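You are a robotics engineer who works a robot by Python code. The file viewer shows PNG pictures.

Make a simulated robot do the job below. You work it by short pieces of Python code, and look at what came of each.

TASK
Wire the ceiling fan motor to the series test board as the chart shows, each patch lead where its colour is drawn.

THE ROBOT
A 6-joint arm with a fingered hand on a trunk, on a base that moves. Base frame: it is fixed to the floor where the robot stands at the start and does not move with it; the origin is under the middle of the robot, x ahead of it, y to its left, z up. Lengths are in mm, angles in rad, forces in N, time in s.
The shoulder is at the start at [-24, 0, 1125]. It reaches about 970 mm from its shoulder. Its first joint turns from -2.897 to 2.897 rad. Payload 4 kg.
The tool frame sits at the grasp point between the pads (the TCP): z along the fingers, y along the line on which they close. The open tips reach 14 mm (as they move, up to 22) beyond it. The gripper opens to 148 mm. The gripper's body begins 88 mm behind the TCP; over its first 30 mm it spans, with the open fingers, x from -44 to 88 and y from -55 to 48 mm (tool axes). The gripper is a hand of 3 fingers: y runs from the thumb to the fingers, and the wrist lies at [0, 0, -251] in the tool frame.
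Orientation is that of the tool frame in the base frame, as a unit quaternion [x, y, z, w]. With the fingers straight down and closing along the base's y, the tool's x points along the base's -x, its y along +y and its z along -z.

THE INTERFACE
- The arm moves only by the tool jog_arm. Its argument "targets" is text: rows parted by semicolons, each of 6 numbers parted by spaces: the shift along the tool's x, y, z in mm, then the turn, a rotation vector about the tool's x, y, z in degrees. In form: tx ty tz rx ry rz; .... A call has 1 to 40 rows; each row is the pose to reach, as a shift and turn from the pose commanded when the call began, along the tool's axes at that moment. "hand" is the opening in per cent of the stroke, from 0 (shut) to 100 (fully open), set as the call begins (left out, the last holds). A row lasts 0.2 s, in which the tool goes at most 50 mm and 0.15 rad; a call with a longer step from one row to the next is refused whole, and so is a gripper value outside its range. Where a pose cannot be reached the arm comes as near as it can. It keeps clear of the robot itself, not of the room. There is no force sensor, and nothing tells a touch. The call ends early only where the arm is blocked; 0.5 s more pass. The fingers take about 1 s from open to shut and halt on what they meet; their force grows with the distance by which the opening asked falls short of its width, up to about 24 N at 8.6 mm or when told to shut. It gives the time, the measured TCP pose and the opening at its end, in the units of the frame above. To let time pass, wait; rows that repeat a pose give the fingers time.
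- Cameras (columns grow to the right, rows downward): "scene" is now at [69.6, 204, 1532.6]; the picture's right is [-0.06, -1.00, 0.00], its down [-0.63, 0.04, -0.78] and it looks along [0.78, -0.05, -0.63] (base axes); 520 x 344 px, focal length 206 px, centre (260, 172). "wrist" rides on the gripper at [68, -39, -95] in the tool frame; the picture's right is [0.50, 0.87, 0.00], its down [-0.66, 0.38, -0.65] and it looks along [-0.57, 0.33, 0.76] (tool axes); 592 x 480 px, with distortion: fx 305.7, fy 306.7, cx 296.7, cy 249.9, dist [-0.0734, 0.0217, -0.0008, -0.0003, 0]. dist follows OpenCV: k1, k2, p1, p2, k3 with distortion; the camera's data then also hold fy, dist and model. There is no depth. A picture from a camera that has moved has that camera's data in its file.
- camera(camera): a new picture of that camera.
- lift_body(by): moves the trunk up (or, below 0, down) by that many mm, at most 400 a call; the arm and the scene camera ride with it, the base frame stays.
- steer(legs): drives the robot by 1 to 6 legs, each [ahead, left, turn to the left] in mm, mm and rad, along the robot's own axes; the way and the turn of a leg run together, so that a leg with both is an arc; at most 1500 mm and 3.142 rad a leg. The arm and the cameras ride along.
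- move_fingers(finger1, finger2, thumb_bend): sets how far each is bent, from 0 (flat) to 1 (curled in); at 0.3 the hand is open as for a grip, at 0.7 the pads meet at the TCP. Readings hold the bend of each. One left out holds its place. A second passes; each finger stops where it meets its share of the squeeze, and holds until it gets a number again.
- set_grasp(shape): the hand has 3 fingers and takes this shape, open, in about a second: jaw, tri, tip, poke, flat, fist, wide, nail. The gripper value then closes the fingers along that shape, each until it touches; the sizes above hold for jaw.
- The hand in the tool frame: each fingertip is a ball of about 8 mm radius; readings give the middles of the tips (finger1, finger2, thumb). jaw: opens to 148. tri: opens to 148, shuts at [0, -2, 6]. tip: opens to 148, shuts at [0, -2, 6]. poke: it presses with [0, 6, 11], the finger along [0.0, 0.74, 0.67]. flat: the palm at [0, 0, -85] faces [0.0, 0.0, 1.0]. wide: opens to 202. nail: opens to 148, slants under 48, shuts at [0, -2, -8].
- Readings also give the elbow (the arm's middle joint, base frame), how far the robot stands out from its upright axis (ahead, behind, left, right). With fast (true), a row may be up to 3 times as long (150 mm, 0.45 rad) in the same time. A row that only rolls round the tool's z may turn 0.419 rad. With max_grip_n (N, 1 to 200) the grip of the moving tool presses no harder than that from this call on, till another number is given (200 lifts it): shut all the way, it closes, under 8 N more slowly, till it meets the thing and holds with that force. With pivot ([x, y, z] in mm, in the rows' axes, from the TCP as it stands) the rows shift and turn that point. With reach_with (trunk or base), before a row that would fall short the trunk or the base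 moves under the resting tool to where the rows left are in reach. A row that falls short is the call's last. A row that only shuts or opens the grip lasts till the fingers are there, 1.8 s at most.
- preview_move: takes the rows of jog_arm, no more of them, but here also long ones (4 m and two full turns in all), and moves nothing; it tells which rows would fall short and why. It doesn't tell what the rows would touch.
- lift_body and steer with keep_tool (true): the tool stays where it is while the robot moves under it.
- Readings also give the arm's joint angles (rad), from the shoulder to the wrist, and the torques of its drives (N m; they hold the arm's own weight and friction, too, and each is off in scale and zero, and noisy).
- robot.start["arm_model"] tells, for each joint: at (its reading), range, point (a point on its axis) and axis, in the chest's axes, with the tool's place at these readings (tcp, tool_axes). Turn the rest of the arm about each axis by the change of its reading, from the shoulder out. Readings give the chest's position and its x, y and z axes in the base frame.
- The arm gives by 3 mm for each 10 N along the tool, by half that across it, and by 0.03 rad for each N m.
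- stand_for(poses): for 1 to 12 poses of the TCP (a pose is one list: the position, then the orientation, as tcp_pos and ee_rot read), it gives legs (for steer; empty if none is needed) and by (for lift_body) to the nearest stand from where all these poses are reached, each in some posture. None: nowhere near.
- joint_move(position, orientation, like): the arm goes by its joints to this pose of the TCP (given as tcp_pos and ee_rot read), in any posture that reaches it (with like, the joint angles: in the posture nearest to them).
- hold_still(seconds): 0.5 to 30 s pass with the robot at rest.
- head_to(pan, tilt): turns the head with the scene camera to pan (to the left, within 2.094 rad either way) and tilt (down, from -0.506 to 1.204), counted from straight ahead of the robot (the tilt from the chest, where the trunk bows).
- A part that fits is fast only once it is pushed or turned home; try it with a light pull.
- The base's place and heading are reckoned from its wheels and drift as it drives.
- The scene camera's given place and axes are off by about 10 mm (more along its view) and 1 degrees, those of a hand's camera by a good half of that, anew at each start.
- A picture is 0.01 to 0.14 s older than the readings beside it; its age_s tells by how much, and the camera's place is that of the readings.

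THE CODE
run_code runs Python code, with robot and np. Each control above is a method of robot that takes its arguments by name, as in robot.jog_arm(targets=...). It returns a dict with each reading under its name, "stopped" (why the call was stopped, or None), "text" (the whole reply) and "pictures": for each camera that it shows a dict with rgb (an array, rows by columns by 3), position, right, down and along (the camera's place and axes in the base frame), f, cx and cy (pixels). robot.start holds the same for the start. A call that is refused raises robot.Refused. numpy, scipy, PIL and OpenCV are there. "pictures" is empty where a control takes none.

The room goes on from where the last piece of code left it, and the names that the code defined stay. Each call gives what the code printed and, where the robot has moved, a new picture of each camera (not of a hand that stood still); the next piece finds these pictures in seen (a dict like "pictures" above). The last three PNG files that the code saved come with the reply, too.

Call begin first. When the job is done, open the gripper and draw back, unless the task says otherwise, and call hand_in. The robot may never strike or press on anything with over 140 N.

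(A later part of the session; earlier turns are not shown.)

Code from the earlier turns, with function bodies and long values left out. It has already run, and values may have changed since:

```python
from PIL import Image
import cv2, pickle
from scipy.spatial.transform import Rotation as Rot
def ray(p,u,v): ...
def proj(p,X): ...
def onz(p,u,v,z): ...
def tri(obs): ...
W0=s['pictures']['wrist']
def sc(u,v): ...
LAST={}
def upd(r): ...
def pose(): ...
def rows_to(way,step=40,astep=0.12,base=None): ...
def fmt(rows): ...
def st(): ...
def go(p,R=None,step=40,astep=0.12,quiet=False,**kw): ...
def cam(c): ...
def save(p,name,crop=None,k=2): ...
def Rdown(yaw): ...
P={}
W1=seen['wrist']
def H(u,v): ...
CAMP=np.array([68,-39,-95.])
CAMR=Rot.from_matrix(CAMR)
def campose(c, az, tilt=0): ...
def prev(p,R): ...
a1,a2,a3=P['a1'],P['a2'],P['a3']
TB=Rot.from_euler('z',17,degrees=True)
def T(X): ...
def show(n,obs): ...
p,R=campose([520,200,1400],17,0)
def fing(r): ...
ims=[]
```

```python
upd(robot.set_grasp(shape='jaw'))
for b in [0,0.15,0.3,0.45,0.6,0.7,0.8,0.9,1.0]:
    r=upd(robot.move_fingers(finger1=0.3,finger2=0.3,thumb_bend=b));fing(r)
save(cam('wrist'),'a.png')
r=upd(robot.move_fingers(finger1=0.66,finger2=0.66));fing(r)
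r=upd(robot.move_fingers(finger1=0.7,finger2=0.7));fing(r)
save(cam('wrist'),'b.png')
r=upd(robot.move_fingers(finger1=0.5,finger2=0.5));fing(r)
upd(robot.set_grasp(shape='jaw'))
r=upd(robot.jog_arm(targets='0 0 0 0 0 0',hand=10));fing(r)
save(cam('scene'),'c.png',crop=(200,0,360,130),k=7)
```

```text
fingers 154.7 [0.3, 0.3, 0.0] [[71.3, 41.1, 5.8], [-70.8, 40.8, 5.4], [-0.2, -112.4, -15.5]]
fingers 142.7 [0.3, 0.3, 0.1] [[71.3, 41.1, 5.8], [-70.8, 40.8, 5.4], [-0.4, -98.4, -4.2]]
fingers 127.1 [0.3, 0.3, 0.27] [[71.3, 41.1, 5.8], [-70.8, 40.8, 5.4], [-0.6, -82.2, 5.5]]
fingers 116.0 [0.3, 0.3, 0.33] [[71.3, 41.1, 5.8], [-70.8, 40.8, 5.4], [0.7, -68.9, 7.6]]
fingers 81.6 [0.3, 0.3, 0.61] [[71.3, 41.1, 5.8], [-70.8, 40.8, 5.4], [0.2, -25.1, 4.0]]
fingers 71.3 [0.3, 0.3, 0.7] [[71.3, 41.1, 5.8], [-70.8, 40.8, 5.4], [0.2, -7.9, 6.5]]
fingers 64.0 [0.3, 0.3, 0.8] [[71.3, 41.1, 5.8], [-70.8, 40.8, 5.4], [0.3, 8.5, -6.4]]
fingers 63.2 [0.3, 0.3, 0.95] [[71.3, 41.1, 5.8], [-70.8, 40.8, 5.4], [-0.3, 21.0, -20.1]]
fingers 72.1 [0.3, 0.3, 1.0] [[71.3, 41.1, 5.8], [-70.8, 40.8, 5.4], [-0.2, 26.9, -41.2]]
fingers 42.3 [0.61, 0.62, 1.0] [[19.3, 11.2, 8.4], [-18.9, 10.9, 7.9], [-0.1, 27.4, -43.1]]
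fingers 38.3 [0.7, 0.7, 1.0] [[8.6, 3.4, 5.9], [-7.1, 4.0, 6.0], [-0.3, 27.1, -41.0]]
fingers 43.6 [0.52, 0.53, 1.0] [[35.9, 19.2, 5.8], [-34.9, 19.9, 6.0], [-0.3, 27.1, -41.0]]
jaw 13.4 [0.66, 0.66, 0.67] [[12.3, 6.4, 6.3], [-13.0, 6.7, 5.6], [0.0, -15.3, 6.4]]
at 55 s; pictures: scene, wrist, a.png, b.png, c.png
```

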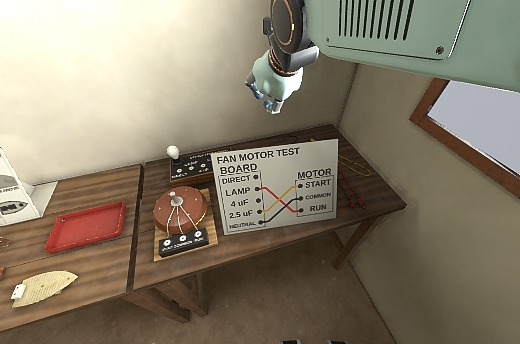

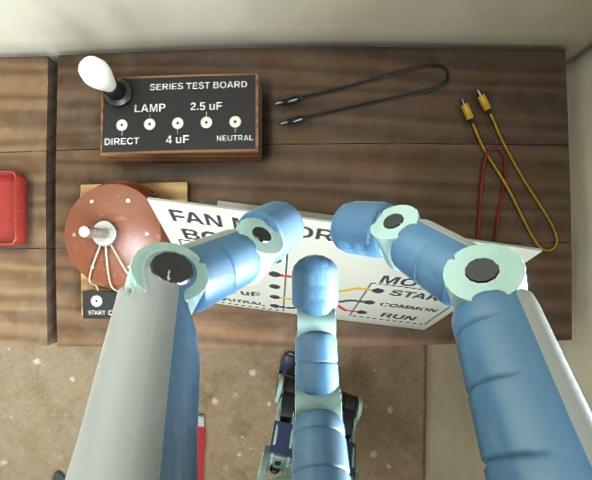

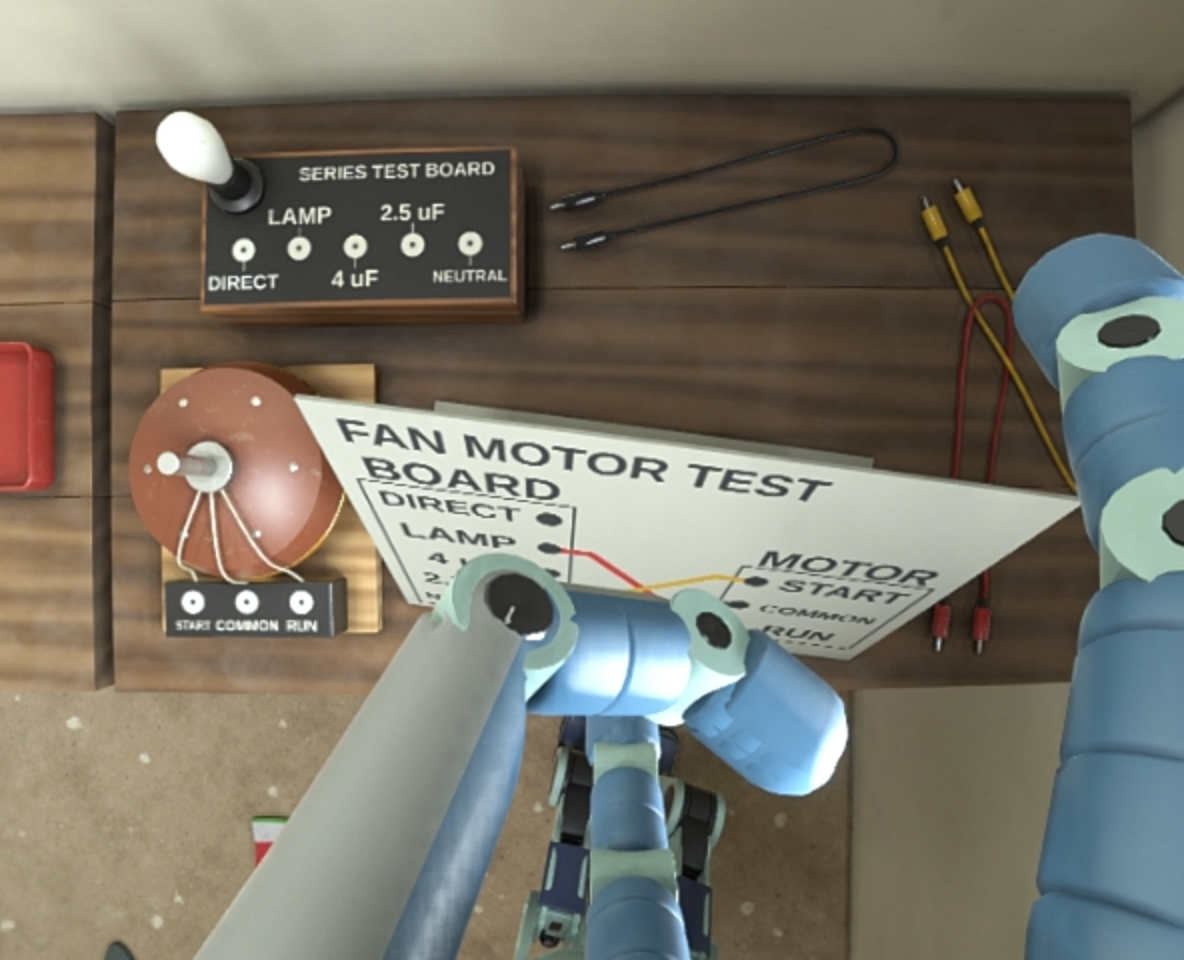

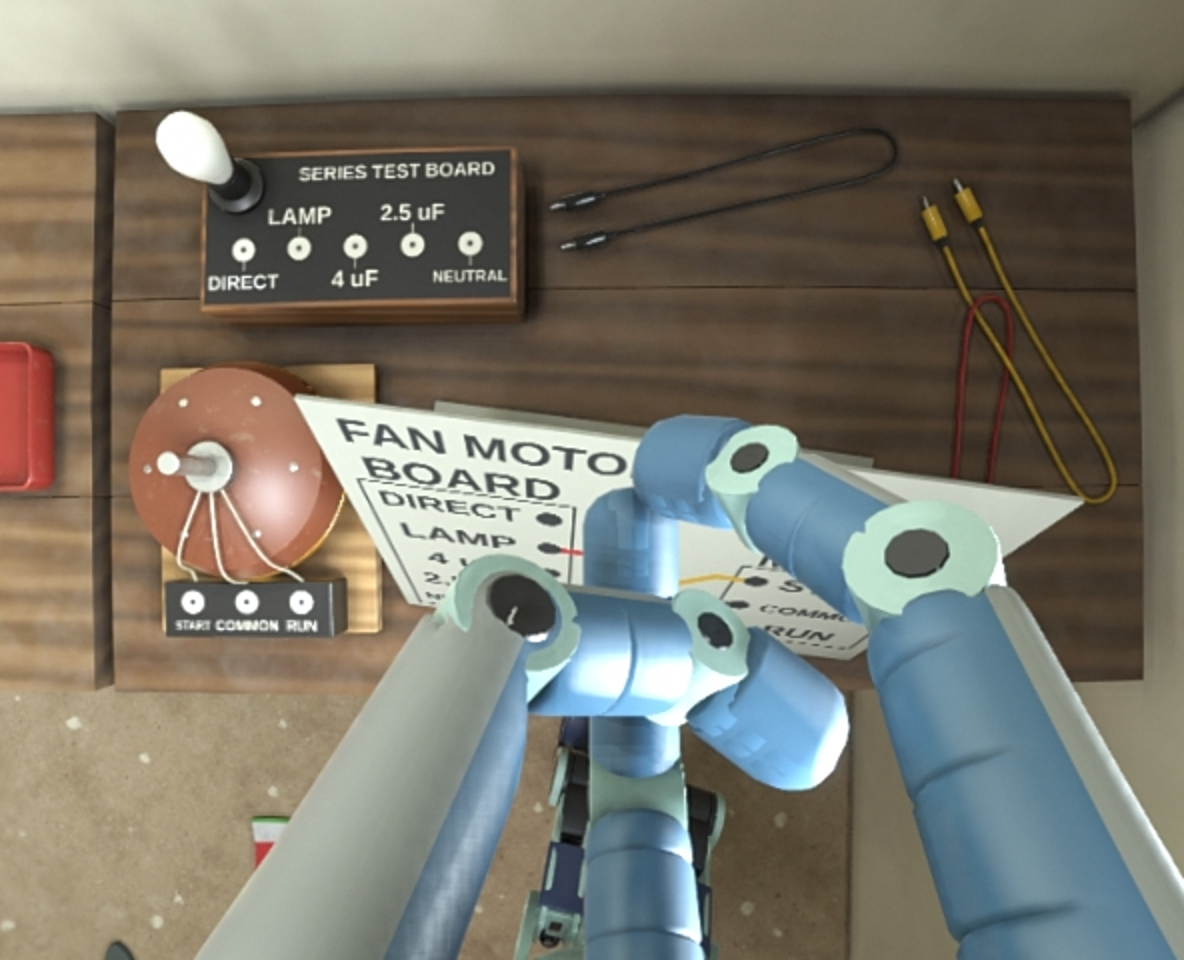

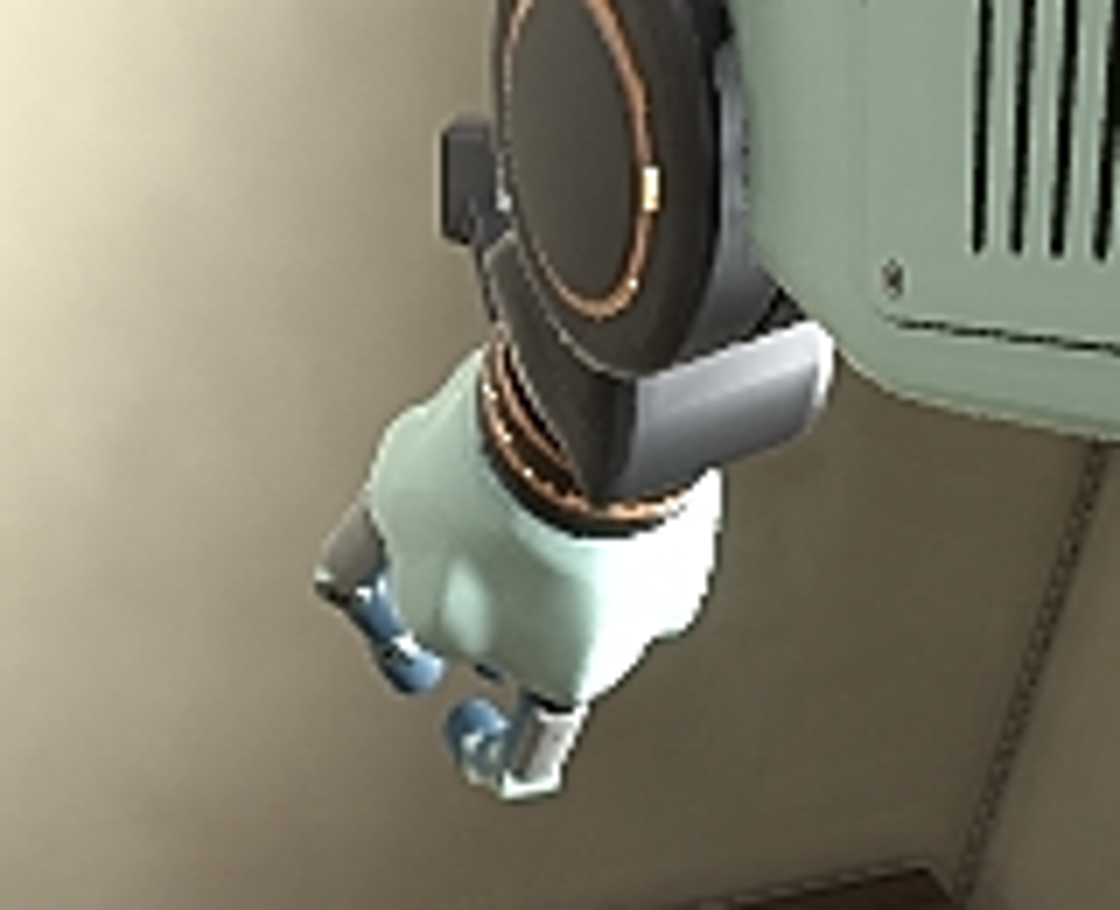

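```python
AM=robot.start['arm_model']
JI=[0,1,3,4,5,6]
def chest(L=None):
    L=L or LAST
    return np.array(L['chest position'],float),np.array(L['chest axes'],float).T
def fk(q,ch=None):
    c,C=ch or chest()
    Rm=np.eye(3);t=np.zeros(3);pts=[];axs=[]
    for i in JI:
        a=np.array(AM['axis'][i]);a=a/np.linalg.norm(a);pt=np.array(AM['point'][i])
        pts.append(c+C@(Rm@pt+t));axs.append(C@Rm@a)
        Ri=Rot.from_rotvec(a*(q[i]-AM['at'][i])).as_matrix()
        t=Rm@(pt-Ri@pt)+t;Rm=Rm@Ri
    return c+C@(Rm@np.array(AM['tcp'])+t),C@Rm@np.array(AM['tool_axes']).T,np.array(pts),np.array(axs)
x,Rm,pts,axs=fk(LAST['joint angles']);print(x,LAST['tcp_pos'],pts,LAST['elbow'],LAST['chest position'],LAST['chest axes'],LAST['stands out'])
RNG=np.array(AM['range'])
def ik(p,R,q0=None,ch=None,it=60):
    q=np.array(q0 if q0 is not None else LAST['joint angles'],float);Rt=R.as_matrix()
    for _ in range(it):
        x,Rm,pts,axs=fk(q,ch)
        e=np.r_[(p-x)/300,Rot.from_matrix(Rt@Rm.T).as_rotvec()]
        if np.linalg.norm(e)<1e-4:break
        J=np.vstack([np.cross(axs,x-pts).T/300,axs.T])
        d=J.T@np.linalg.solve(J@J.T+1e-3*np.eye(6),e);d*=min(1,0.4/np.abs(d).max())
        q[JI]+=d;q=np.clip(q,RNG[:,0],RNG[:,1])
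    return q,np.linalg.norm(e)*300
print('feet',T(onz(a1,*H(468,720),30)),T(onz(a1,*H(552,735),30)))
upd(robot.set_grasp(shape='jaw'))
CAL=[]
def shot():
    r=robot.camera(camera='wrist');upd(r);p=dict(r['pictures']['wrist']);p['tcp']=np.array(r['tcp_pos']);p['R']=Rot.from_quat(r['ee_rot']);p['q']=np.array(r['joint angles']);return p
for c,az,tl in [([500,440,1330],17,0),([470,430,1330],50,15),([600,400,1330],75,10)]:
    p,R=campose(c,az,tl);print(p,ik(p,R));prev(p,R)
```

```text
[ 525.616  200.098 1276.896] [524.7, 200.6, 1276.4] [[ -46.207    0.1    959.808]
 [ -24.064    0.1   1125.834]
 [  51.92    11.844 1494.256]
 [ 158.282   57.575 1510.698]
 [ 368.62   152.532 1466.478]
 [ 412.475  165.837 1413.54 ]] [49.5, 11.3, 1492.9] [-53.8, 0.1, 1129.8] [[0.9912, 0.0, -0.1322], [0.0, 1.0, 0.0], [0.1322, 0.0, 0.9912]] [554.0, 278.0, 335.0, 260.0]
feet [89.892 73.403 30.   ] [  57.886 -114.525   30.   ]
[ 502.724  441.07  1206.868] (array([-0.871,  0.357,  0.   ,  1.382, -0.656,  0.776,  2.982]), np.float64(0.007305237075328574))
every row is in reach
fingertips at the last pose, as now bent (base frame): [[559.0, 384.0, 1228.0], [450.0, 425.0, 1147.0], [518.0, 519.0, 1226.0]]
[ 492.123  456.717 1211.819] (array([-0.705,  0.226,  0.   ,  1.69 ,  0.52 ,  0.189,  1.414]), np.float64(0.012815693432550908))
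every row is in reach
fingertips at the last pose, as now bent (base frame): [[567.0, 434.0, 1241.0], [468.0, 426.0, 1139.0], [459.0, 524.0, 1240.0]]
[ 606.059  423.487 1209.246] (array([-0.409,  0.609,  0.   ,  0.983,  0.775,  0.965,  0.871]), np.float64(0.000831808473151492))
every row is in reach
fingertips at the last pose, as now bent (base frame): [[685.0, 436.0, 1236.0], [596.0, 379.0, 1141.0], [549.0, 472.0, 1235.0]]
at 56 s; pictures: scene, wrist
```

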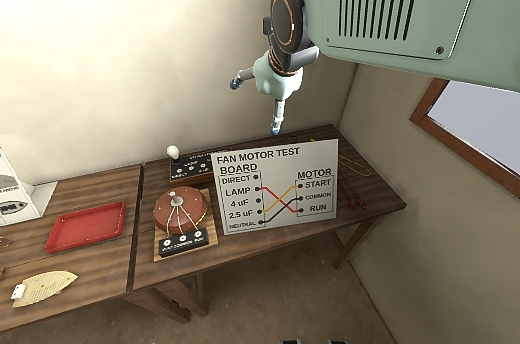

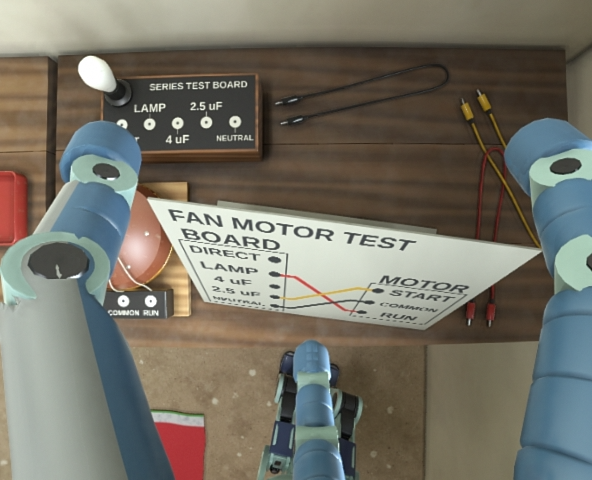

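```python
p,R=campose([400,0,1380],0,0);print(ik(p,R));go(p,R)
b1=shot();save(b1,'a.png')
p,R=campose([330,-130,1380],-20,-10);print(ik(p,R));go(p,R)
b2=shot();save(b2,'b.png');print(LAST['stands out'])
```

```text
(array([-0.   , -0.453,  0.   ,  2.135,  0.   ,  0.613,  2.094]), np.float64(0.0039064148484181304))
t 58.1 tcp [407.3, 3.3, 1261.3] q [0.906, -0.239, 0.338, -0.09] w 146.7 stop None 
  j [-0.014, -0.442, 0.0, 2.11, -0.016, 0.627, 2.112] base [-3.4, 2.0, 0.003] elbow [-105.5, -3.2, 1493.2]
Traceback (most recent call last):
  File "code12", line 3, in <module>
    b1=shot();save(b1,'a.png')
  File "code11", line 32, in shot
    r=robot.camera(camera='wrist');upd(r);p=dict(r['pictures']['wrist']);p['tcp']=np.array(r['tcp_pos']);p['R']=Rot.from_quat(r['ee_rot']);p['q']=np.array(r['joint angles']);return p
                                                                                           ~^^^^^^^^^^^
KeyError: 'tcp_pos'
at 58 s; pictures: scene, wrist
```

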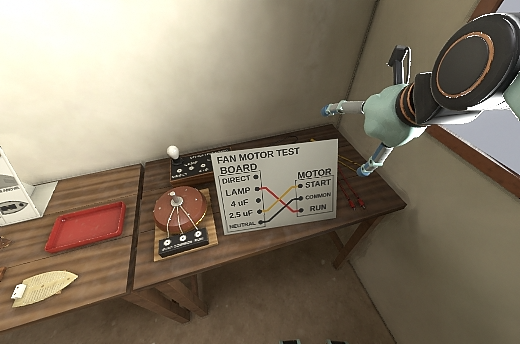

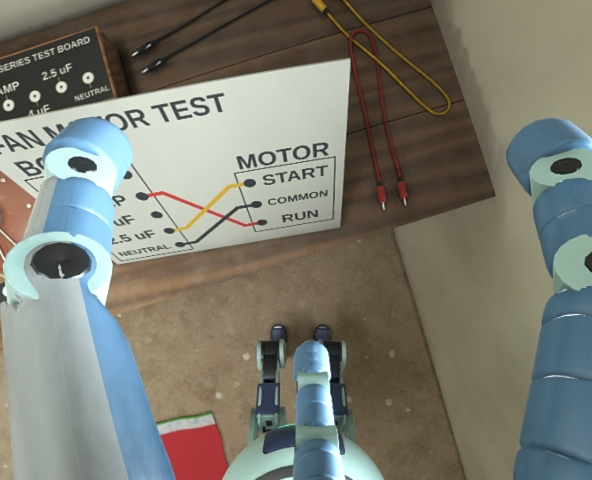

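```python
def shot():
    r=robot.camera(camera='wrist');p=dict(r['pictures']['wrist'])
    Rc=Rot.from_matrix(np.stack([p['right'],p['down'],p['along']],1))
    p['R']=Rc*CAMR.inv();p['tcp']=np.array(p['position'])-p['R'].apply(CAMP);p['q']=np.array(LAST['joint angles']);p['tips']=np.array(LAST['fingertips']);p['tcp_read']=np.array(LAST['tcp_pos']);return p
b1=shot();print(b1['tcp'],LAST['tcp_pos'],b1['R'].as_quat(),LAST['ee_rot'])
print(robot.camera(camera='wrist')['text'])
for z in (700,800,900): print(onz(b1,290,422,z))
print('knee',[onz(b1,270,341,z) for z in (200,300,400)],'toe',onz(b1,279,324,20))
print(LAST['stands out'])
```

```text
[ 407.702    2.546 1261.073] [407.3, 3.3, 1261.3] [ 0.906 -0.24   0.338 -0.09 ] [0.906, -0.239, 0.338, -0.09]
taken
[ 12.84   14.297 700.   ]
[ 70.098  12.588 800.   ]
[127.356  10.878 900.   ]
knee [array([ 51.65 , 102.117, 200.   ]), array([ 81.455,  93.713, 300.   ]), array([111.26 ,  85.309, 400.   ])] toe [75.154 77.011 20.   ]
[455.0, 278.0, 335.0, 260.0]
at 58 s; pictures: none, as the robot has not moved
```

```python
r=upd(robot.steer(legs=[[0,0,0.294],[160,100,0]]));print(r['text'])
```

```text
clock: 61.0
tcp_pos: [509.3, 272.9, 1261.8]
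ee_rot: [0.932, -0.099, 0.319, -0.139]
grip_width: 146.7
shape: jaw
bend: [0.3, 0.3, 0.3]
fingertips: [[71.1, 40.8, 6.0], [-70.7, 41.2, 6.2], [-1.2, -82.1, 6.1]]
joint angles: [-0.019, -0.44, 0.0, 2.108, -0.026, 0.63, 2.121]
joint torques: [-0.15, -3.93, 0.29, -7.91, -0.09, -0.87, 0.13]
elbow: [29.5, 112.0, 1493.0]
trunk travel left (down, up): [-275.0, 42.0]
robot x, y, heading: [124.2, 147.4, 0.306]
stands out: [456.0, 278.0, 335.0, 260.0]
chest position: [71.3, 129.2, 1129.2]
chest axes: [[0.9448, 0.2996, -0.1327], [-0.3023, 0.9532, -0.0002], [0.1264, 0.0403, 0.9912]]
head pan, tilt: [-0.002, 0.85]
at 61 s; pictures: scene, wrist
```

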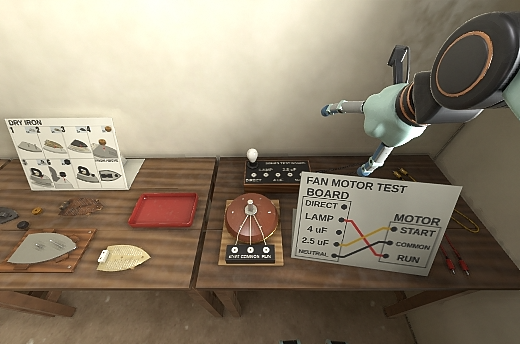

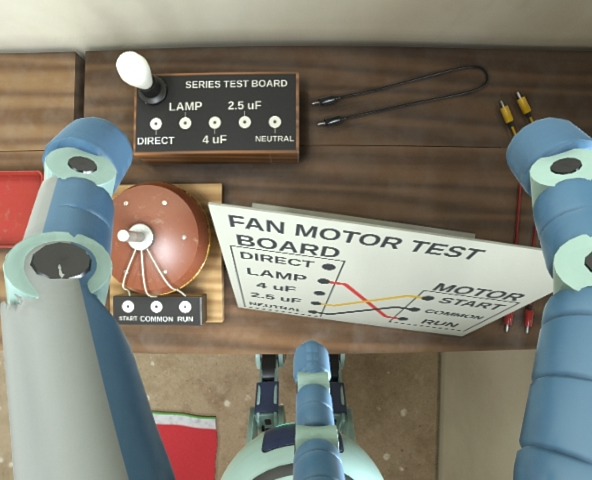

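```python
from scipy.spatial import ConvexHull
class Fr: pass
F=Fr();F.R=Rot.from_euler('z',17,degrees=True);F.t=np.zeros(3)
def T(X): return F.R.inv().apply(np.array(X,float)-F.t)
def B(X): return F.R.apply(np.array(X,float))+F.t
ZT=823
def boxpts(x0,x1,y0,y1,z0,z1,n=10):
    g=np.meshgrid(*[np.linspace(a,b,max(2,int((b-a)/n)+1)) for a,b in((x0,x1),(y0,y1),(z0,z1))]);X=np.stack([a.ravel() for a in g],1)
    m=(np.isclose(X[:,0],x0)|np.isclose(X[:,0],x1)|np.isclose(X[:,1],y0)|np.isclose(X[:,1],y1)|np.isclose(X[:,2],z1));return X[m]
def quad(a,b,c,d,n=45):
    a,b,c,d=map(np.array,(a,b,c,d));u,v=[g.ravel()[:,None] for g in np.meshgrid(np.linspace(0,1,n),np.linspace(0,1,n))]
    return a*(1-u)*(1-v)+b*u*(1-v)+c*u*v+d*(1-u)*v
def cylpts(x,y,r,z0,z1):
    o=[]
    for z in np.linspace(z0,z1,max(2,int((z1-z0)/8))):
        for a in np.linspace(0,2*np.pi,max(8,int(r*0.8)),endpoint=False):o.append([x+r*np.cos(a),y+r*np.sin(a),z])
    for rr in np.arange(0,r,8):
        for a in np.linspace(0,2*np.pi,max(4,int(rr*0.8)),endpoint=False):o.append([x+rr*np.cos(a),y+rr*np.sin(a),z1])
    return np.array(o)
from scipy.spatial import cKDTree
OB={}
def build():
    global TREES
    TREES={k:cKDTree(v) for k,v in OB.items()}
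OB['chart']=np.vstack([quad((455,215,ZT),(405,-205,ZT),(561,-225,1092),(605,190,1092)),quad((640,130,ZT),(605,-160,ZT),(530,-155,1020),(565,130,1020)),quad((455,215,ZT+3),(405,-205,ZT+3),(602,-231,ZT+3),(653,186,ZT+3))])
OB['motor']=np.vstack([cylpts(590,345,95,ZT,905),cylpts(588,345,22,905,925),cylpts(588,345,10,925,990),boxpts(455,510,270,410,ZT,875)])
OB['board']=boxpts(728,868,104,385,ZT,882)
OB['bulb']=cylpts(822,347,26,882,1000)
build()
def handsph(tips=None):
    tips=np.array(tips if tips is not None else LAST['fingertips'],float);S=[]
    for tp,d in zip(tips,[(0.866,0.5),(-0.866,0.5),(0,-1)]):
        d=np.array([*d,0]);r=tp@d;b=d*38+[0,0,-100]
        k=d*max(46,r*0.55+30)+[0,0,-32]
        if tp[2]<-25: k=d*30+[0,0,-35]
        for t in np.linspace(0,1,6): S.append([*(tp*(1-t)+k*t),8+3*t])
        for t in np.linspace(0,1,6): S.append([*(k*(1-t)+b*t),11])
    S+= [[0,0,-125,52],[0,0,-160,42],[0,0,-195,48],[0,0,-251,62],[74,-43,-104,22],[55,-32,-125,18]]
    return np.array(S)
def clear(q,tips=None,ch=None,verbose=False):
    x,Rm,pts,axs=fk(q,ch);H_=handsph(tips)
    groups={'fing':np.c_[H_[:-6,:3]@Rm.T+x,H_[:-6,3]],'hand':np.c_[H_[-6:,:3]@Rm.T+x,H_[-6:,3]]}
    A=[]
    for a,b,r in((pts[1],pts[2],75),(pts[2],pts[3],70),(pts[3],pts[4],62)):
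        for t in np.linspace(0,1,10):A.append([*(a*(1-t)+b*t),r])
    groups['arm']=np.array(A);out=[]
    for g,Sx in groups.items():
        X=T(Sx[:,:3]);r=Sx[:,3]
        for k,tr in TREES.items(): out.append(((tr.query(X)[0]-r).min(),g,k))
        out.append(((972-X[:,0]-r).min(),g,'backwall'));out.append(((X[:,1]+515-r).min(),g,'rightwall'))
        dx=np.maximum(398-X[:,0],0);out.append(((np.hypot(dx,np.maximum(X[:,2]-ZT,0))-r).min(),g,'table'))
    out.sort();return out
def cs(o,n=3): return ' '.join('%s-%s:%.0f'%(g,k,d) for d,g,k in o[:n])
def check(way,tips=None,q0=None,ch=None,start=None,verbose=True):
    q=np.array(q0 if q0 is not None else LAST['joint angles'],float);pp,RR=start or pose();worst={};emax=0
    for p,R in way:
        dv=(RR.inv()*R).as_rotvec();n=max(1,int(np.linalg.norm(p-pp)/25),int(np.linalg.norm(dv)/0.1))
        for i in range(1,n+1):
            q,e=ik(pp+(p-pp)*i/n,RR*Rot.from_rotvec(dv*i/n),q,ch);emax=max(emax,e)
            for d,g,k in clear(q,tips,ch): worst[g,k]=min(worst.get((g,k),1e9),d)
        pp,RR=p,R
    o=sorted((d,g,k) for (g,k),d in worst.items())
    if verbose: print('ikerr %.1f'%emax,'q',q[JI].round(2),cs(o,4))
    return emax,o,q
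def camT(c,az,tilt=0):
    p,R=campose(c,az,tilt);return B(p),F.R*R
VIEWS=[([600,330,1330],0,0),([700,330,1250],0,0),([760,250,1200],60,0),([760,120,1200],90,20),([800,200,1130],90,0)]
q=None;stt=None
for v in VIEWS:
    w=camT(*v);e,o,q=check([w],q0=q,start=stt);stt=w
```

```text
ikerr 81.1 q [-0.7  -0.08  1.96 -0.81  0.74  3.  ] fing-chart:111 fing-motor:159 hand-chart:204 hand-motor:265
ikerr 85.8 q [-0.53  0.2   1.83 -0.88  0.52  3.  ] fing-motor:94 fing-chart:110 hand-chart:140 fing-bulb:156
ikerr 29.0 q [-0.    0.43  1.58  0.89  0.81  0.48] fing-chart:68 hand-chart:74 fing-motor:90 fing-bulb:117
ikerr 0.0 q [ 0.26  0.77  1.13  1.04  1.56 -0.01] fing-chart:79 hand-chart:92 fing-board:121 arm-chart:122
ikerr 0.0 q [0.11 0.86 0.98 0.75 1.33 0.18] fing-board:59 fing-chart:90 fing-bulb:90 fing-backwall:93
at 61 s; pictures: none, as the robot has not moved
```

```python
VIEWS=[([620,300,1330],25,0),([640,330,1330],60,-15),([740,300,1260],30,-10),([760,250,1210],60,-5),([760,120,1200],90,15),([790,200,1140],90,0),([780,150,1120],110,20),([760,250,1200],120,-10)]
q=None;stt=None
for v in VIEWS:
    w=camT(*v);e,o,q=check([w],q0=q,start=stt);stt=w
```

```text
ikerr 0.0 q [-0.4  -0.15  2.01 -0.04  0.45  2.07] fing-chart:90 fing-motor:162 hand-chart:178 fing-bulb:261
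ikerr 0.0 q [-0.26  0.05  1.65  0.33  1.01  1.17] fing-chart:87 fing-motor:167 hand-chart:179 fing-bulb:235
ikerr 0.0 q [-0.26  0.22  1.66  0.17  0.62  1.72] fing-chart:65 hand-chart:128 fing-motor:139 fing-bulb:164
ikerr 0.0 q [-0.01  0.41  1.54  0.73  0.85  0.63] fing-chart:67 hand-chart:97 fing-bulb:126 fing-backwall:128
ikerr 0.0 q [0.26 0.76 1.12 0.96 1.53 0.02] fing-chart:78 hand-chart:100 fing-board:121 fing-backwall:128
ikerr 0.0 q [0.11 0.82 1.04 0.75 1.32 0.16] fing-board:69 fing-chart:86 fing-bulb:90 fing-backwall:103
ikerr 0.0 q [0.18 1.17 0.56 0.93 1.85 0.  ] arm-chart:30 fing-board:41 hand-backwall:70 arm-backwall:71
ikerr 0.0 q [-0.02  0.98  0.47  0.48  1.81  0.09] arm-chart:55 fing-board:60 hand-backwall:68 arm-backwall:69
at 61 s; pictures: none, as the robot has not moved
```

```python
def settle(): return upd(robot.hold_still(seconds=0.5))
CAL=[]
for v in VIEWS[:6]:
    p,R=camT(*v);r=go(p,R,step=30,astep=0.1)
    if r['stopped']:break
    settle();CAL.append(shot())
def mosaic(ps,name,n=3):
    ims=[p['rgb'] for p in ps]
    while len(ims)%n: ims.append(np.zeros_like(ims[0]))
    Image.fromarray(np.vstack([np.hstack(ims[i:i+n]) for i in range(0,len(ims),n)])).save(name)
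mosaic(CAL,'a.png')
```

```text
t 62.9 tcp [508.3, 469.9, 1205.7] q [0.932, 0.097, 0.284, -0.205] w 146.7 stop None 
  j [-0.391, -0.14, 0.0, 2.004, -0.033, 0.443, 2.065] base [124.5, 147.7, 0.306] elbow [136.9, 143.0, 1503.4]
t 65.3 tcp [508.7, 474.2, 1212.8] q [0.892, 0.392, 0.133, -0.18] w 146.7 stop None 
  j [-0.253, 0.049, 0.0, 1.644, 0.337, 1.021, 1.162] base [124.5, 147.8, 0.306] elbow [193.8, 183.5, 1487.9]
t 67.6 tcp [606.9, 489.8, 1137.9] q [0.953, 0.145, 0.208, -0.166] w 146.7 stop None 
  j [-0.26, 0.22, 0.0, 1.66, 0.173, 0.621, 1.714] base [124.5, 147.8, 0.306] elbow [243.7, 214.7, 1463.9]
t 69.8 tcp [651.9, 454.1, 1086.2] q [0.872, 0.379, 0.184, -0.25] w 146.7 stop None 
  j [-0.012, 0.414, 0.0, 1.536, 0.737, 0.846, 0.627] base [124.5, 147.8, 0.306] elbow [315.0, 210.2, 1424.9]
t 72.1 tcp [679.0, 370.2, 1084.0] q [0.691, 0.552, 0.172, -0.434] w 146.7 stop None 
  j [0.262, 0.747, 0.0, 1.131, 0.96, 1.531, 0.017] base [124.5, 147.8, 0.306] elbow [409.8, 157.7, 1336.2]
t 73.6 tcp [697.2, 425.6, 1015.3] q [0.734, 0.582, 0.126, -0.327] w 146.7 stop None 
  j [0.112, 0.831, 0.0, 1.021, 0.752, 1.333, 0.173] base [124.5, 147.8, 0.306] elbow [421.1, 206.4, 1309.0]
at 74 s; pictures: scene, wrist, a.png
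```

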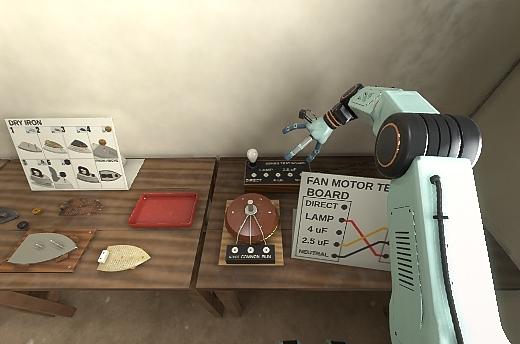

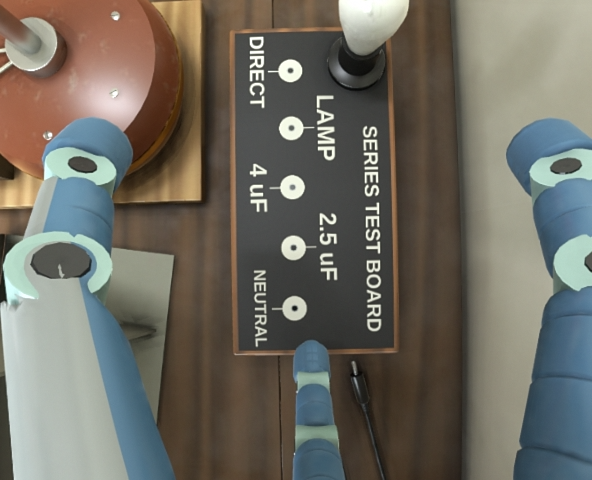

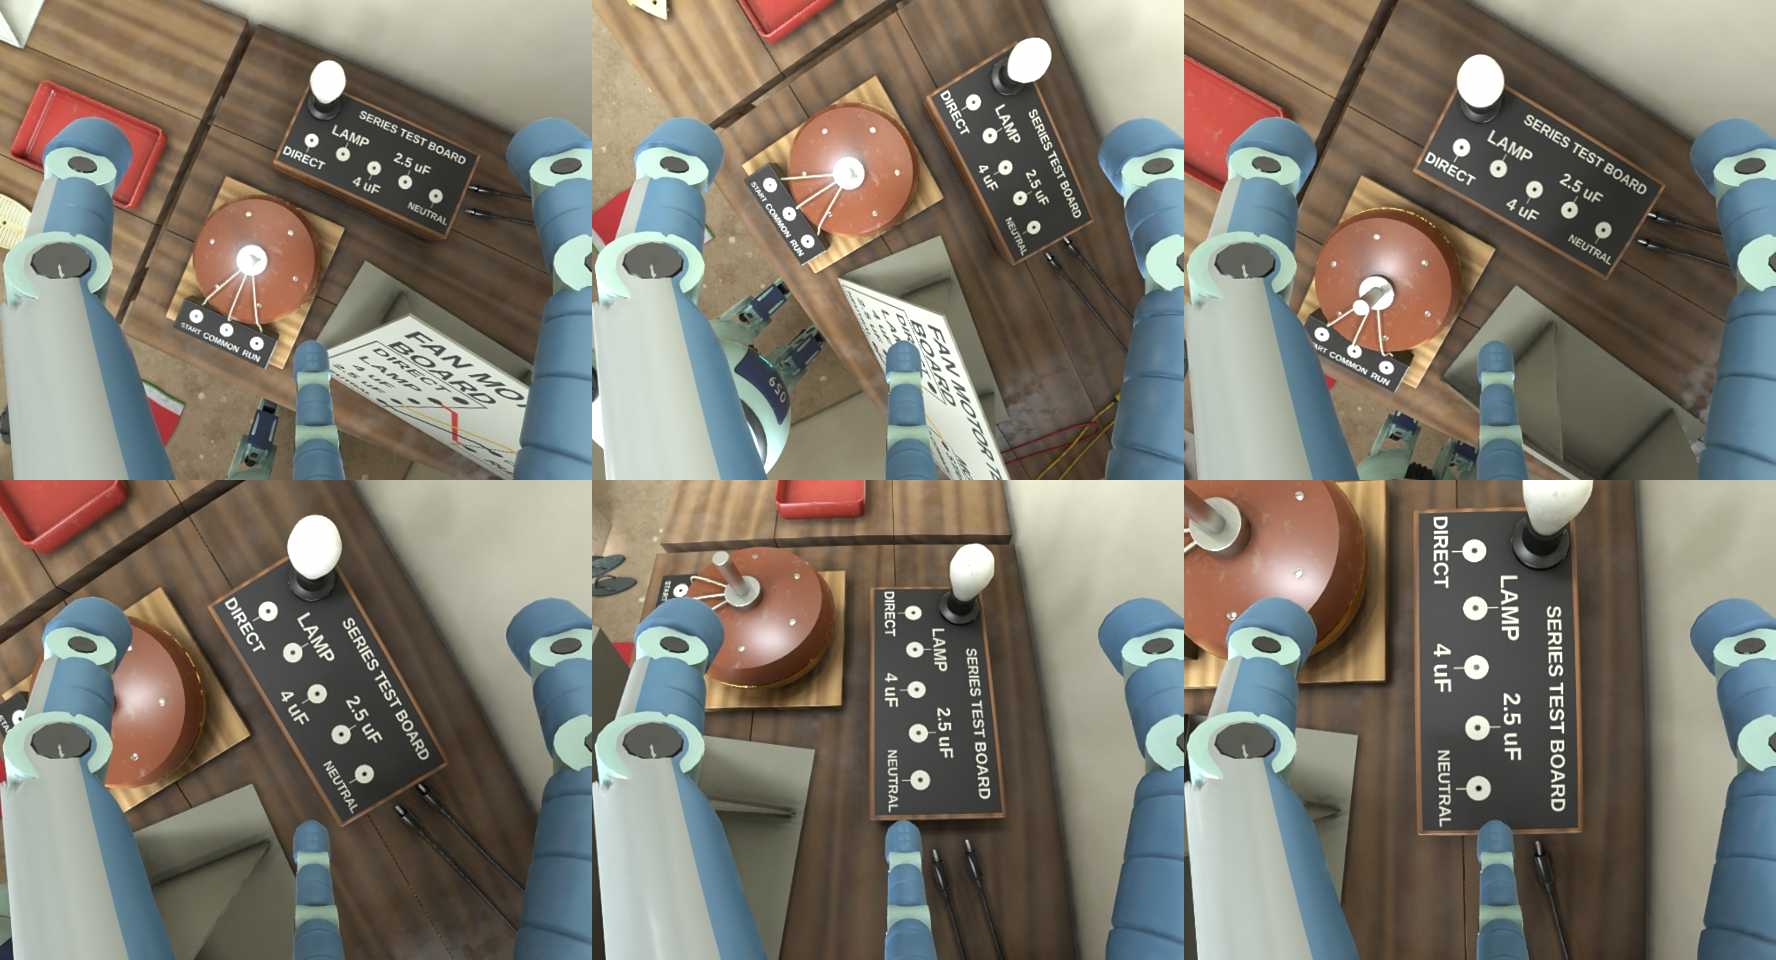

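```python
from scipy.optimize import least_squares
from scipy import ndimage as ndi
def disc(p,u,v,rad,k=6):
    n=int(rad*1.9)+3;u0,v0=int(round(u)),int(round(v));g=p['rgb'].astype(np.float32).mean(2)
    if u0-n<0 or v0-n<0 or u0+n>=g.shape[1] or v0+n>=g.shape[0]: return None
    c=cv2.resize(g[v0-n:v0+n+1,u0-n:u0+n+1],None,fx=k,fy=k,interpolation=cv2.INTER_CUBIC)
    th=(np.percentile(c,92)+np.percentile(c,25))/2
    m=ndi.binary_fill_holes(c>th);s_=int(rad*k*0.7)|1
    m=cv2.morphologyEx(m.astype(np.uint8),cv2.MORPH_OPEN,cv2.getStructuringElement(cv2.MORPH_ELLIPSE,(s_,s_)))
    lab,nl=ndi.label(m)
    if nl==0:return None
    cm=np.array(ndi.center_of_mass(m,lab,range(1,nl+1)));i=np.argmin(np.linalg.norm(cm-c.shape[0]/2,axis=1))
    y,x=cm[i];return np.array([u0-n+(x+.5)/k-.5,v0-n+(y+.5)/k-.5,np.sqrt((lab==i+1).sum()/np.pi)/k])
NM=['DIRECT','LAMP','4uF','2.5uF','NEUTRAL','START','COMMON','RUN']
G=[[(311,140),(342,154),(373,168),(405,182),(435,196),(196,316),(226,329),(256,343)],
[(973,102),(989,135),(1004,167),(1020,198),(1033,227),(770,185),(789,213),(807,241)],
[(1461,147),(1498,168),(1534,189),(1569,210),(1603,230),(1322,334),(1354,351),(1386,367)],
[(267,610),(292,652),(317,693),(341,734),(364,773)],
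[(913,612),(914,649),(916,689),(918,733),(920,779),(681,590)],
[(1473,550),(1475,607),(1476,667),(1477,727),(1478,788)]]
OBS=[]
for i,(p,g) in enumerate(zip(CAL,G)):
    for j,(u,v) in enumerate(g):
        d=disc(p,u-592*(i%3),v-480*(i//3),10*305/np.linalg.norm(p['position']-B([780 if j<5 else 480,250,880])))
        if i==2 and j==6: continue
        OBS.append((i,j,d))
CE=np.zeros(6)
def fix(p,ce=None):
    ce=CE if ce is None else ce
    o=dict(p);Rc=(p['R']*Rot.from_rotvec(ce[3:])*CAMR).as_matrix()
    o['position']=p['tcp']+p['R'].apply(CAMP+ce[:3]);o['right'],o['down'],o['along']=Rc.T;return o
def res(x):
    ps=[fix(p,x[:6]) for p in CAL];X=x[6:].reshape(-1,3)
    return np.r_[np.concatenate([proj(ps[i],X[j])[0]-d[:2] for i,j,d in OBS]),x[:3]/10,x[3:6]/0.02]
X0=np.array([tri([(CAL[i],*d[:2]) for i,j,d in OBS if j==jj])[0] for jj in range(8)])
print(np.sqrt(np.mean(res(np.r_[np.zeros(6),X0.ravel()])**2)))
sol=least_squares(res,np.r_[np.zeros(6),X0.ravel()],x_scale=np.r_[1,1,1,.003,.003,.003,np.ones(24)])
print(sol.x[:3],np.degrees(sol.x[3:6]),np.sqrt(np.mean(sol.fun**2)));XS=sol.x[6:].reshape(-1,3);print(T(XS))
print(np.sqrt(np.diag(np.linalg.inv(sol.jac.T@sol.jac)))[:9]*0.4)
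for i in range(6): print(i,np.array([sol.fun[2*k:2*k+2] for k,o in enumerate(OBS) if o[0]==i]).mean(0),CAL[i]['tcp']-CAL[i]['tcp_read'])
print([round(d[2]*np.dot(XS[j]-CAL[i]['position'],CAL[i]['along'])/305.7,1) for i,j,d in OBS])
save(CAL[5],'a.png',crop=(300,330,420,480),k=7)
```

```text
2.8729838339323477
[ 2.092 -9.529  3.924] [-0.04   0.254  0.728] 0.4315159272874973
[[779.804 358.735 886.55 ]
 [780.138 308.826 886.479]
 [780.42  259.205 886.21 ]
 [780.733 209.263 886.218]
 [780.99  159.479 886.244]
 [473.772 409.8   875.967]
 [475.188 360.252 877.587]
 [476.088 310.824 879.226]]
[0.839 0.529 0.941 0.001 0.002 0.002 0.405 0.398 0.96 ]
0 [-0.143  0.479] [ 1.223 -0.005 -2.028]
1 [0.048 0.005] [-0.148 -1.895 -1.522]
2 [ 0.201 -0.838] [-1.517 -2.094 -1.531]
3 [-0.391  0.783] [ 0.792 -1.384  0.354]
4 [ 0.146 -0.409] [ 0.944 -0.585 -2.635]
5 [0.065 0.091] [ 2.089 -1.446 -1.913]
[np.float64(9.9), np.float64(10.0), np.float64(9.9), np.float64(9.9), np.float64(9.9), np.float64(10.0), np.float64(10.0), np.float64(10.0), np.float64(10.3), np.float64(10.2), np.float64(10.0), np.float64(10.0), np.float64(9.8), np.float64(10.3), np.float64(10.2), np.float64(10.1), np.float64(10.1), np.float64(10.1), np.float64(10.0), np.float64(10.1), np.float64(9.9), np.float64(9.5), np.float64(9.5), np.float64(9.9), np.float64(10.1), np.float64(10.1), np.float64(10.1), np.float64(10.0), np.float64(9.1), np.float64(9.4), np.float64(9.6), np.float64(10.0), np.float64(10.1), np.float64(8.8), np.float64(9.6), np.float64(9.9), np.float64(10.0), np.float64(10.1), np.float64(10.0)]
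at 74 s; pictures: a.png
```

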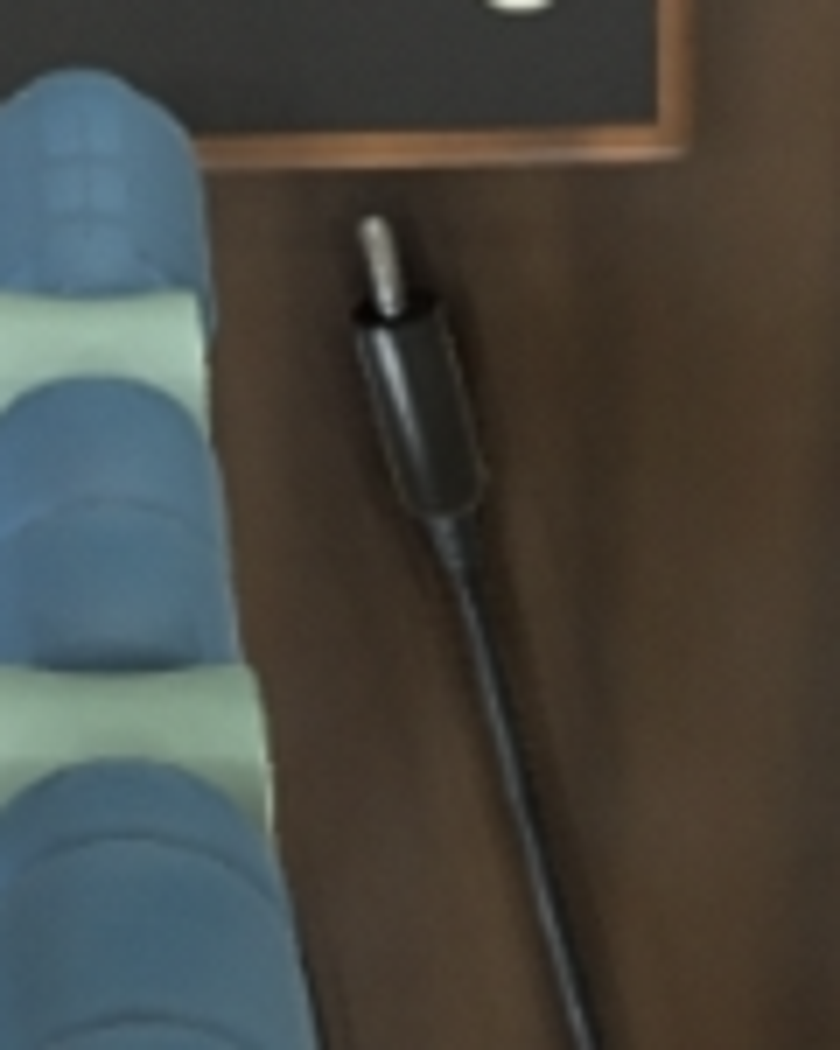

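```python
CE=sol.x[:6].copy()
def toolcam(p,ce=None):
    o=dict(p);o['tcp']=np.zeros(3);o['R']=Rot.identity();return fix(o,ce)
def overlay(p,name,pts=[],crop=None,k=2,balls=[],lines=[]):
    im=Image.fromarray(p['rgb']);crop=crop or (0,0,im.width,im.height);im=im.crop(crop);im=np.array(im.resize((int(im.width*k),int(im.height*k)),Image.BICUBIC))
    f=lambda uv:tuple(int(round(a)) for a in ((uv[0]-crop[0]+.5)*k-.5,(uv[1]-crop[1]+.5)*k-.5))
    for X in pts: cv2.drawMarker(im,f(proj(p,X)[0]),(0,255,0),cv2.MARKER_CROSS,12,1)
    for X,r in balls:
        d=np.array(X)-p['position'];D=np.linalg.norm(d);d/=D;a=np.cross(d,[0.3,0.2,1]);a/=np.linalg.norm(a);b=np.cross(d,a);rr=r*np.sqrt(1-(r/D)**2);c=np.array(X)-d*r*r/D
        cv2.polylines(im,[np.array([f(uv) for uv in proj(p,[c+rr*(a*np.cos(t)+b*np.sin(t)) for t in np.linspace(0,6.283,40)])])],True,(255,0,255),1)
    for L in lines: cv2.polylines(im,[np.array([f(uv) for uv in proj(p,L)])],False,(0,255,255),1)
    if name: Image.fromarray(im).save(name)
    return im
r=upd(robot.jog_arm(targets='0 0 0 0 0 0',hand=15));settle();c=shot()
a=overlay(toolcam(c),None,balls=[(t,8) for t in c['tips']],crop=(200,160,440,340),k=4)
b=overlay(toolcam(c,np.zeros(6)),None,balls=[(t,8) for t in c['tips']],crop=(200,160,440,340),k=4)
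Image.fromarray(np.hstack([a,b])).save('a.png')
C=[fix(p) for p in CAL]
for n,obs in dict(tip1=[(0,470,187),(3,420,784-480),(4,966-592,840-480),(5,353,361),(2,1649-1184,214)],tip2=[(0,466,211),(3,397,804-480),(4,935-592,849-480),(2,1638-1184,242),(1,1046-592,254)]).items():
    X,e=tri([(C[i],u,v) for i,u,v in obs]);print(n,T(X),e)
for uv in [(372,215),(395,315),(447,517),(460,572),(355,322),(440,300),(408,505),(487,490)]: print(uv,T(onz(C[5],300+uv[0]/7-.43,330+uv[1]/7-.43,835)))
```

```text
tip1 [837.903  94.78  834.705] [0.204 2.414 0.99  1.339 2.202]
tip2 [799.535  84.676 833.103] [0.438 4.    1.528 3.709 1.647]
(372, 215) [837.805  97.    835.   ]
(395, 315) [841.048  82.431 835.   ]
(447, 517) [848.496  52.65  835.   ]
(460, 572) [850.382  44.46  835.   ]
(355, 322) [835.305  81.525 835.   ]
(440, 300) [847.517  84.479 835.   ]
(408, 505) [842.866  54.548 835.   ]
(487, 490) [854.274  56.5   835.   ]
at 77 s; pictures: scene, wrist, a.png
```

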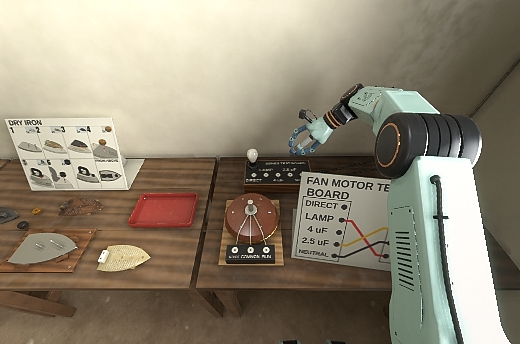

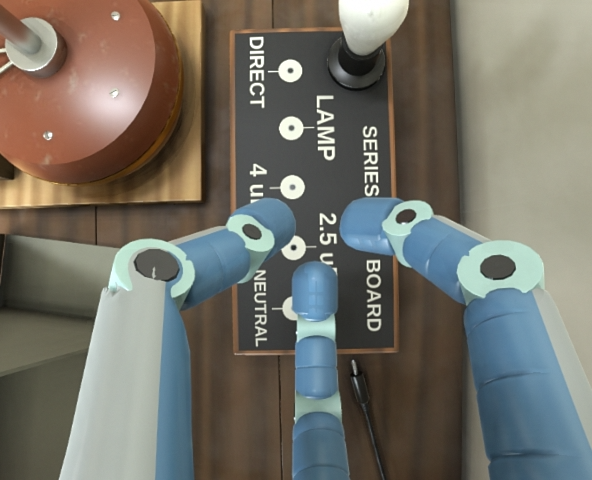

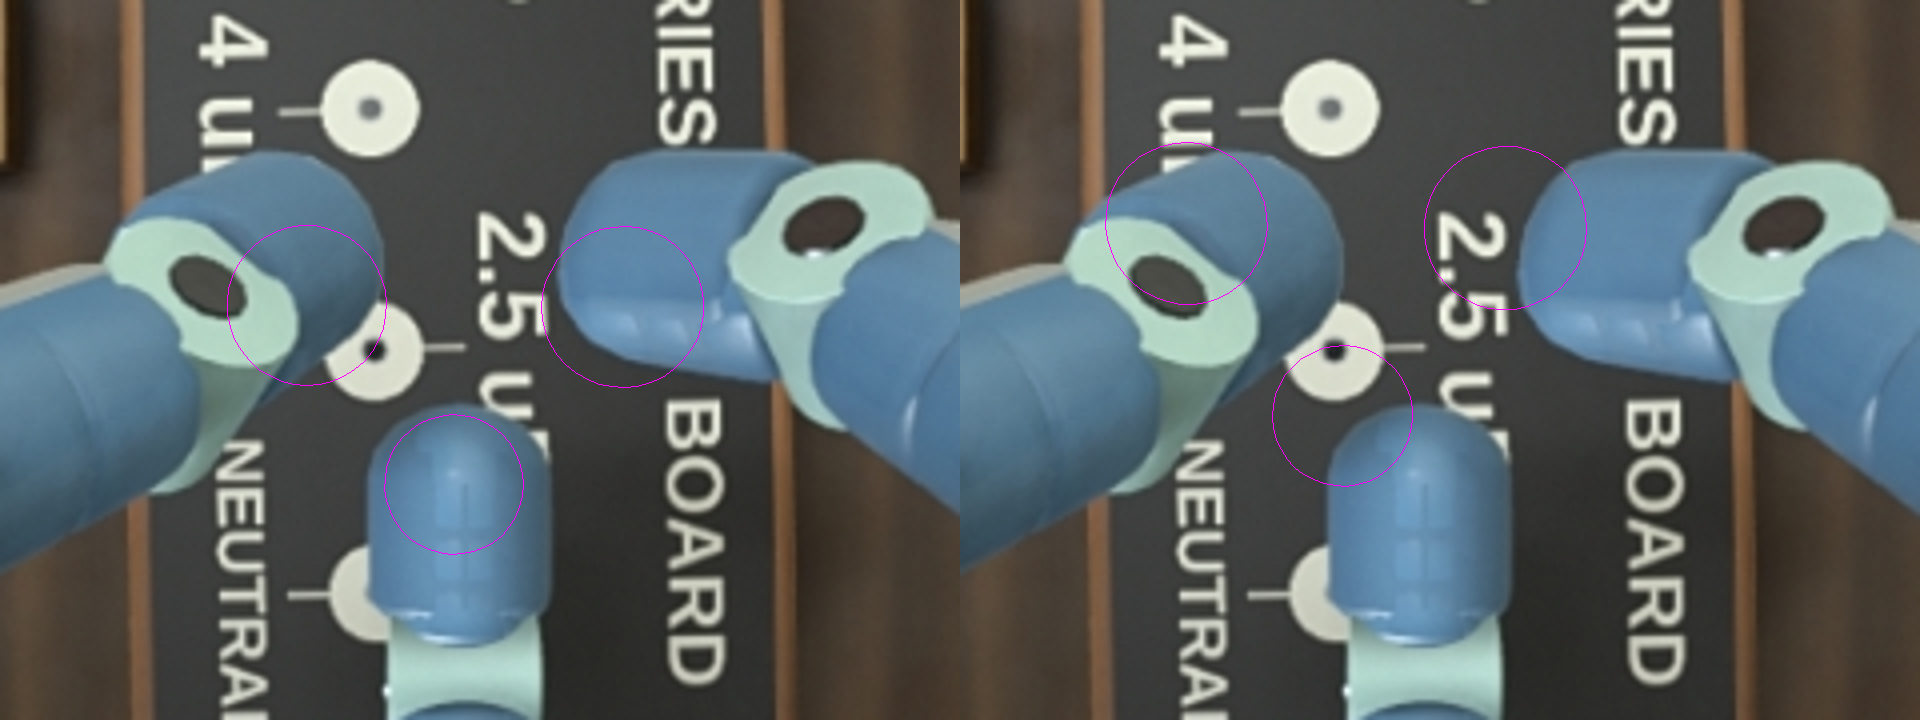

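```python
# re-anchor table frame on the board sockets
d=XS[0]-XS[4];ang=np.degrees(np.arctan2(d[1],d[0]))-90;print(ang)
SOCK={n:np.array([780,350-50*i,886.]) for i,n in enumerate(NM[:5])}
F.R=Rot.from_euler('z',ang,degrees=True);F.t=XS[:5].mean(0)-F.R.apply([780,250,886.3]);F.t[2]=0
print(T(XS),F.t)
C=[fix(p) for p in CAL]
def showc(n,obs):
    X,e=tri([(C[i],u-592*(i%3),v-480*(i//3)) for i,u,v in obs]);print(n,T(X),e)
showc('chartTL',[(0,410,315),(1,944,313)])
showc('chart base L',[(0,365,262),(1,941,237),(2,1491,286),(3,251,785),(4,815,750),(5,1358,735)])
showc('motor base',[(0,344,229),(1,943,197),(2,1496,247),(3,250,736),(4,842,706),(5,1386,681)])
showc('board FL',[(0,275,164),(1,926,95),(2,1414,173),(3,208,606),(4,871,588),(5,1414,513)])
showc('board BR',[(0,479,154),(1,1093,221),(2,1664,181),(3,447,763),(4,1005,816),(5,1583,832)])
showc('bulb',[(0,327,79),(1,1029,60),(2,1480,81),(3,314,546),(4,972,567)])
showc('shaft top',[(2,1361,307),(4,720,558),(0,246,259)])
showc('table BL',[(0,257,25),(4,1014,546)])
ZT=827
w=camT([640,300,1330],45,-10);check([w]);go(*w)
CH={0:(T(chest()[0]),LAST['chest axes'])}
def robT():
    x,y,h=LAST['robot x, y, heading'];return T([x,y,0])[:2],np.degrees(h)-F.R.as_euler('zyx',degrees=True)[0]
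print(robT(),T(chest()[0]))
r=upd(robot.lift_body(by=-100,keep_tool=True));print(r['text'],T(chest()[0]))
```

```text
17.341114884288572
[[779.98  349.636 886.55 ]
 [780.017 299.725 886.479]
 [780.004 250.104 886.21 ]
 [780.019 200.16  886.218]
 [779.98  150.375 886.244]
 [474.258 402.522 875.967]
 [475.378 352.965 877.587]
 [475.984 303.533 879.226]] [0.53  4.828 0.   ]
chartTL [ 614.16   189.503 1063.971] [0.214 0.214]
chart base L [650.898 199.311 825.903] [ 5.715  9.326 30.741  5.714  5.868  5.332]
motor base [688.586 248.923 835.811] [0.767 0.652 0.938 1.441 0.881 0.156]
board FL [728.417 386.416 885.057] [2.483 3.04  3.552 2.302 0.754 0.495]
board BR [867.022 111.356 881.82 ] [1.258 2.36  2.236 0.961 0.6   1.338]
bulb [835.509 354.563 953.067] [1.584 0.49  1.803 0.936 0.545]
shaft top [591.285 351.921 975.863] [1.119 1.23  1.89 ]
table BL [956.091 526.792 814.769] [0.088 0.088]
ikerr 0.0 q [-0.26 -0.03  1.79  0.32  0.81  1.4 ] fing-chart:63 hand-chart:90 fing-bulb:111 fing-board:128
t 79.0 tcp [510.4, 463.9, 1207.7] q [0.925, 0.272, 0.187, -0.188] w 23.0 stop None 
  j [-0.264, -0.045, 0.0, 1.808, 0.312, 0.799, 1.393] base [124.5, 147.8, 0.306] elbow [165.7, 166.8, 1494.5]
(array([160.949,  99.523]), np.float64(0.19139364671461578)) [ 104.402   97.589 1129.1  ]
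clock: 81.0
tcp_pos: [510.9, 463.8, 1207.6]
ee_rot: [0.925, 0.272, 0.185, -0.19]
grip_width: 23.0
shape: jaw
bend: [0.64, 0.64, 0.64]
fingertips: [[15.9, 8.9, 4.8], [-15.7, 8.5, 6.7], [-0.1, -18.3, 6.0]]
joint angles: [-0.279, -0.079, 0.0, 1.499, 0.232, 1.075, 1.504]
joint torques: [-0.2, -11.63, 0.31, -7.73, 0.37, -0.66, 0.06]
elbow: [160.8, 158.5, 1397.6]
trunk travel left (down, up): [-175.0, 142.0]
robot x, y, heading: [124.5, 147.8, 0.306]
stands out: [512.0, 312.0, 335.0, 260.0]
chest position: [58.0, 125.6, 1033.6]
chest axes: [[0.9365, 0.297, -0.1866], [-0.3023, 0.9532, 0.0], [0.1779, 0.0564, 0.9824]]
head pan, tilt: [-0.002, 0.85] [  90.855   98.153 1033.6  ]
at 81 s; pictures: scene, wrist
```

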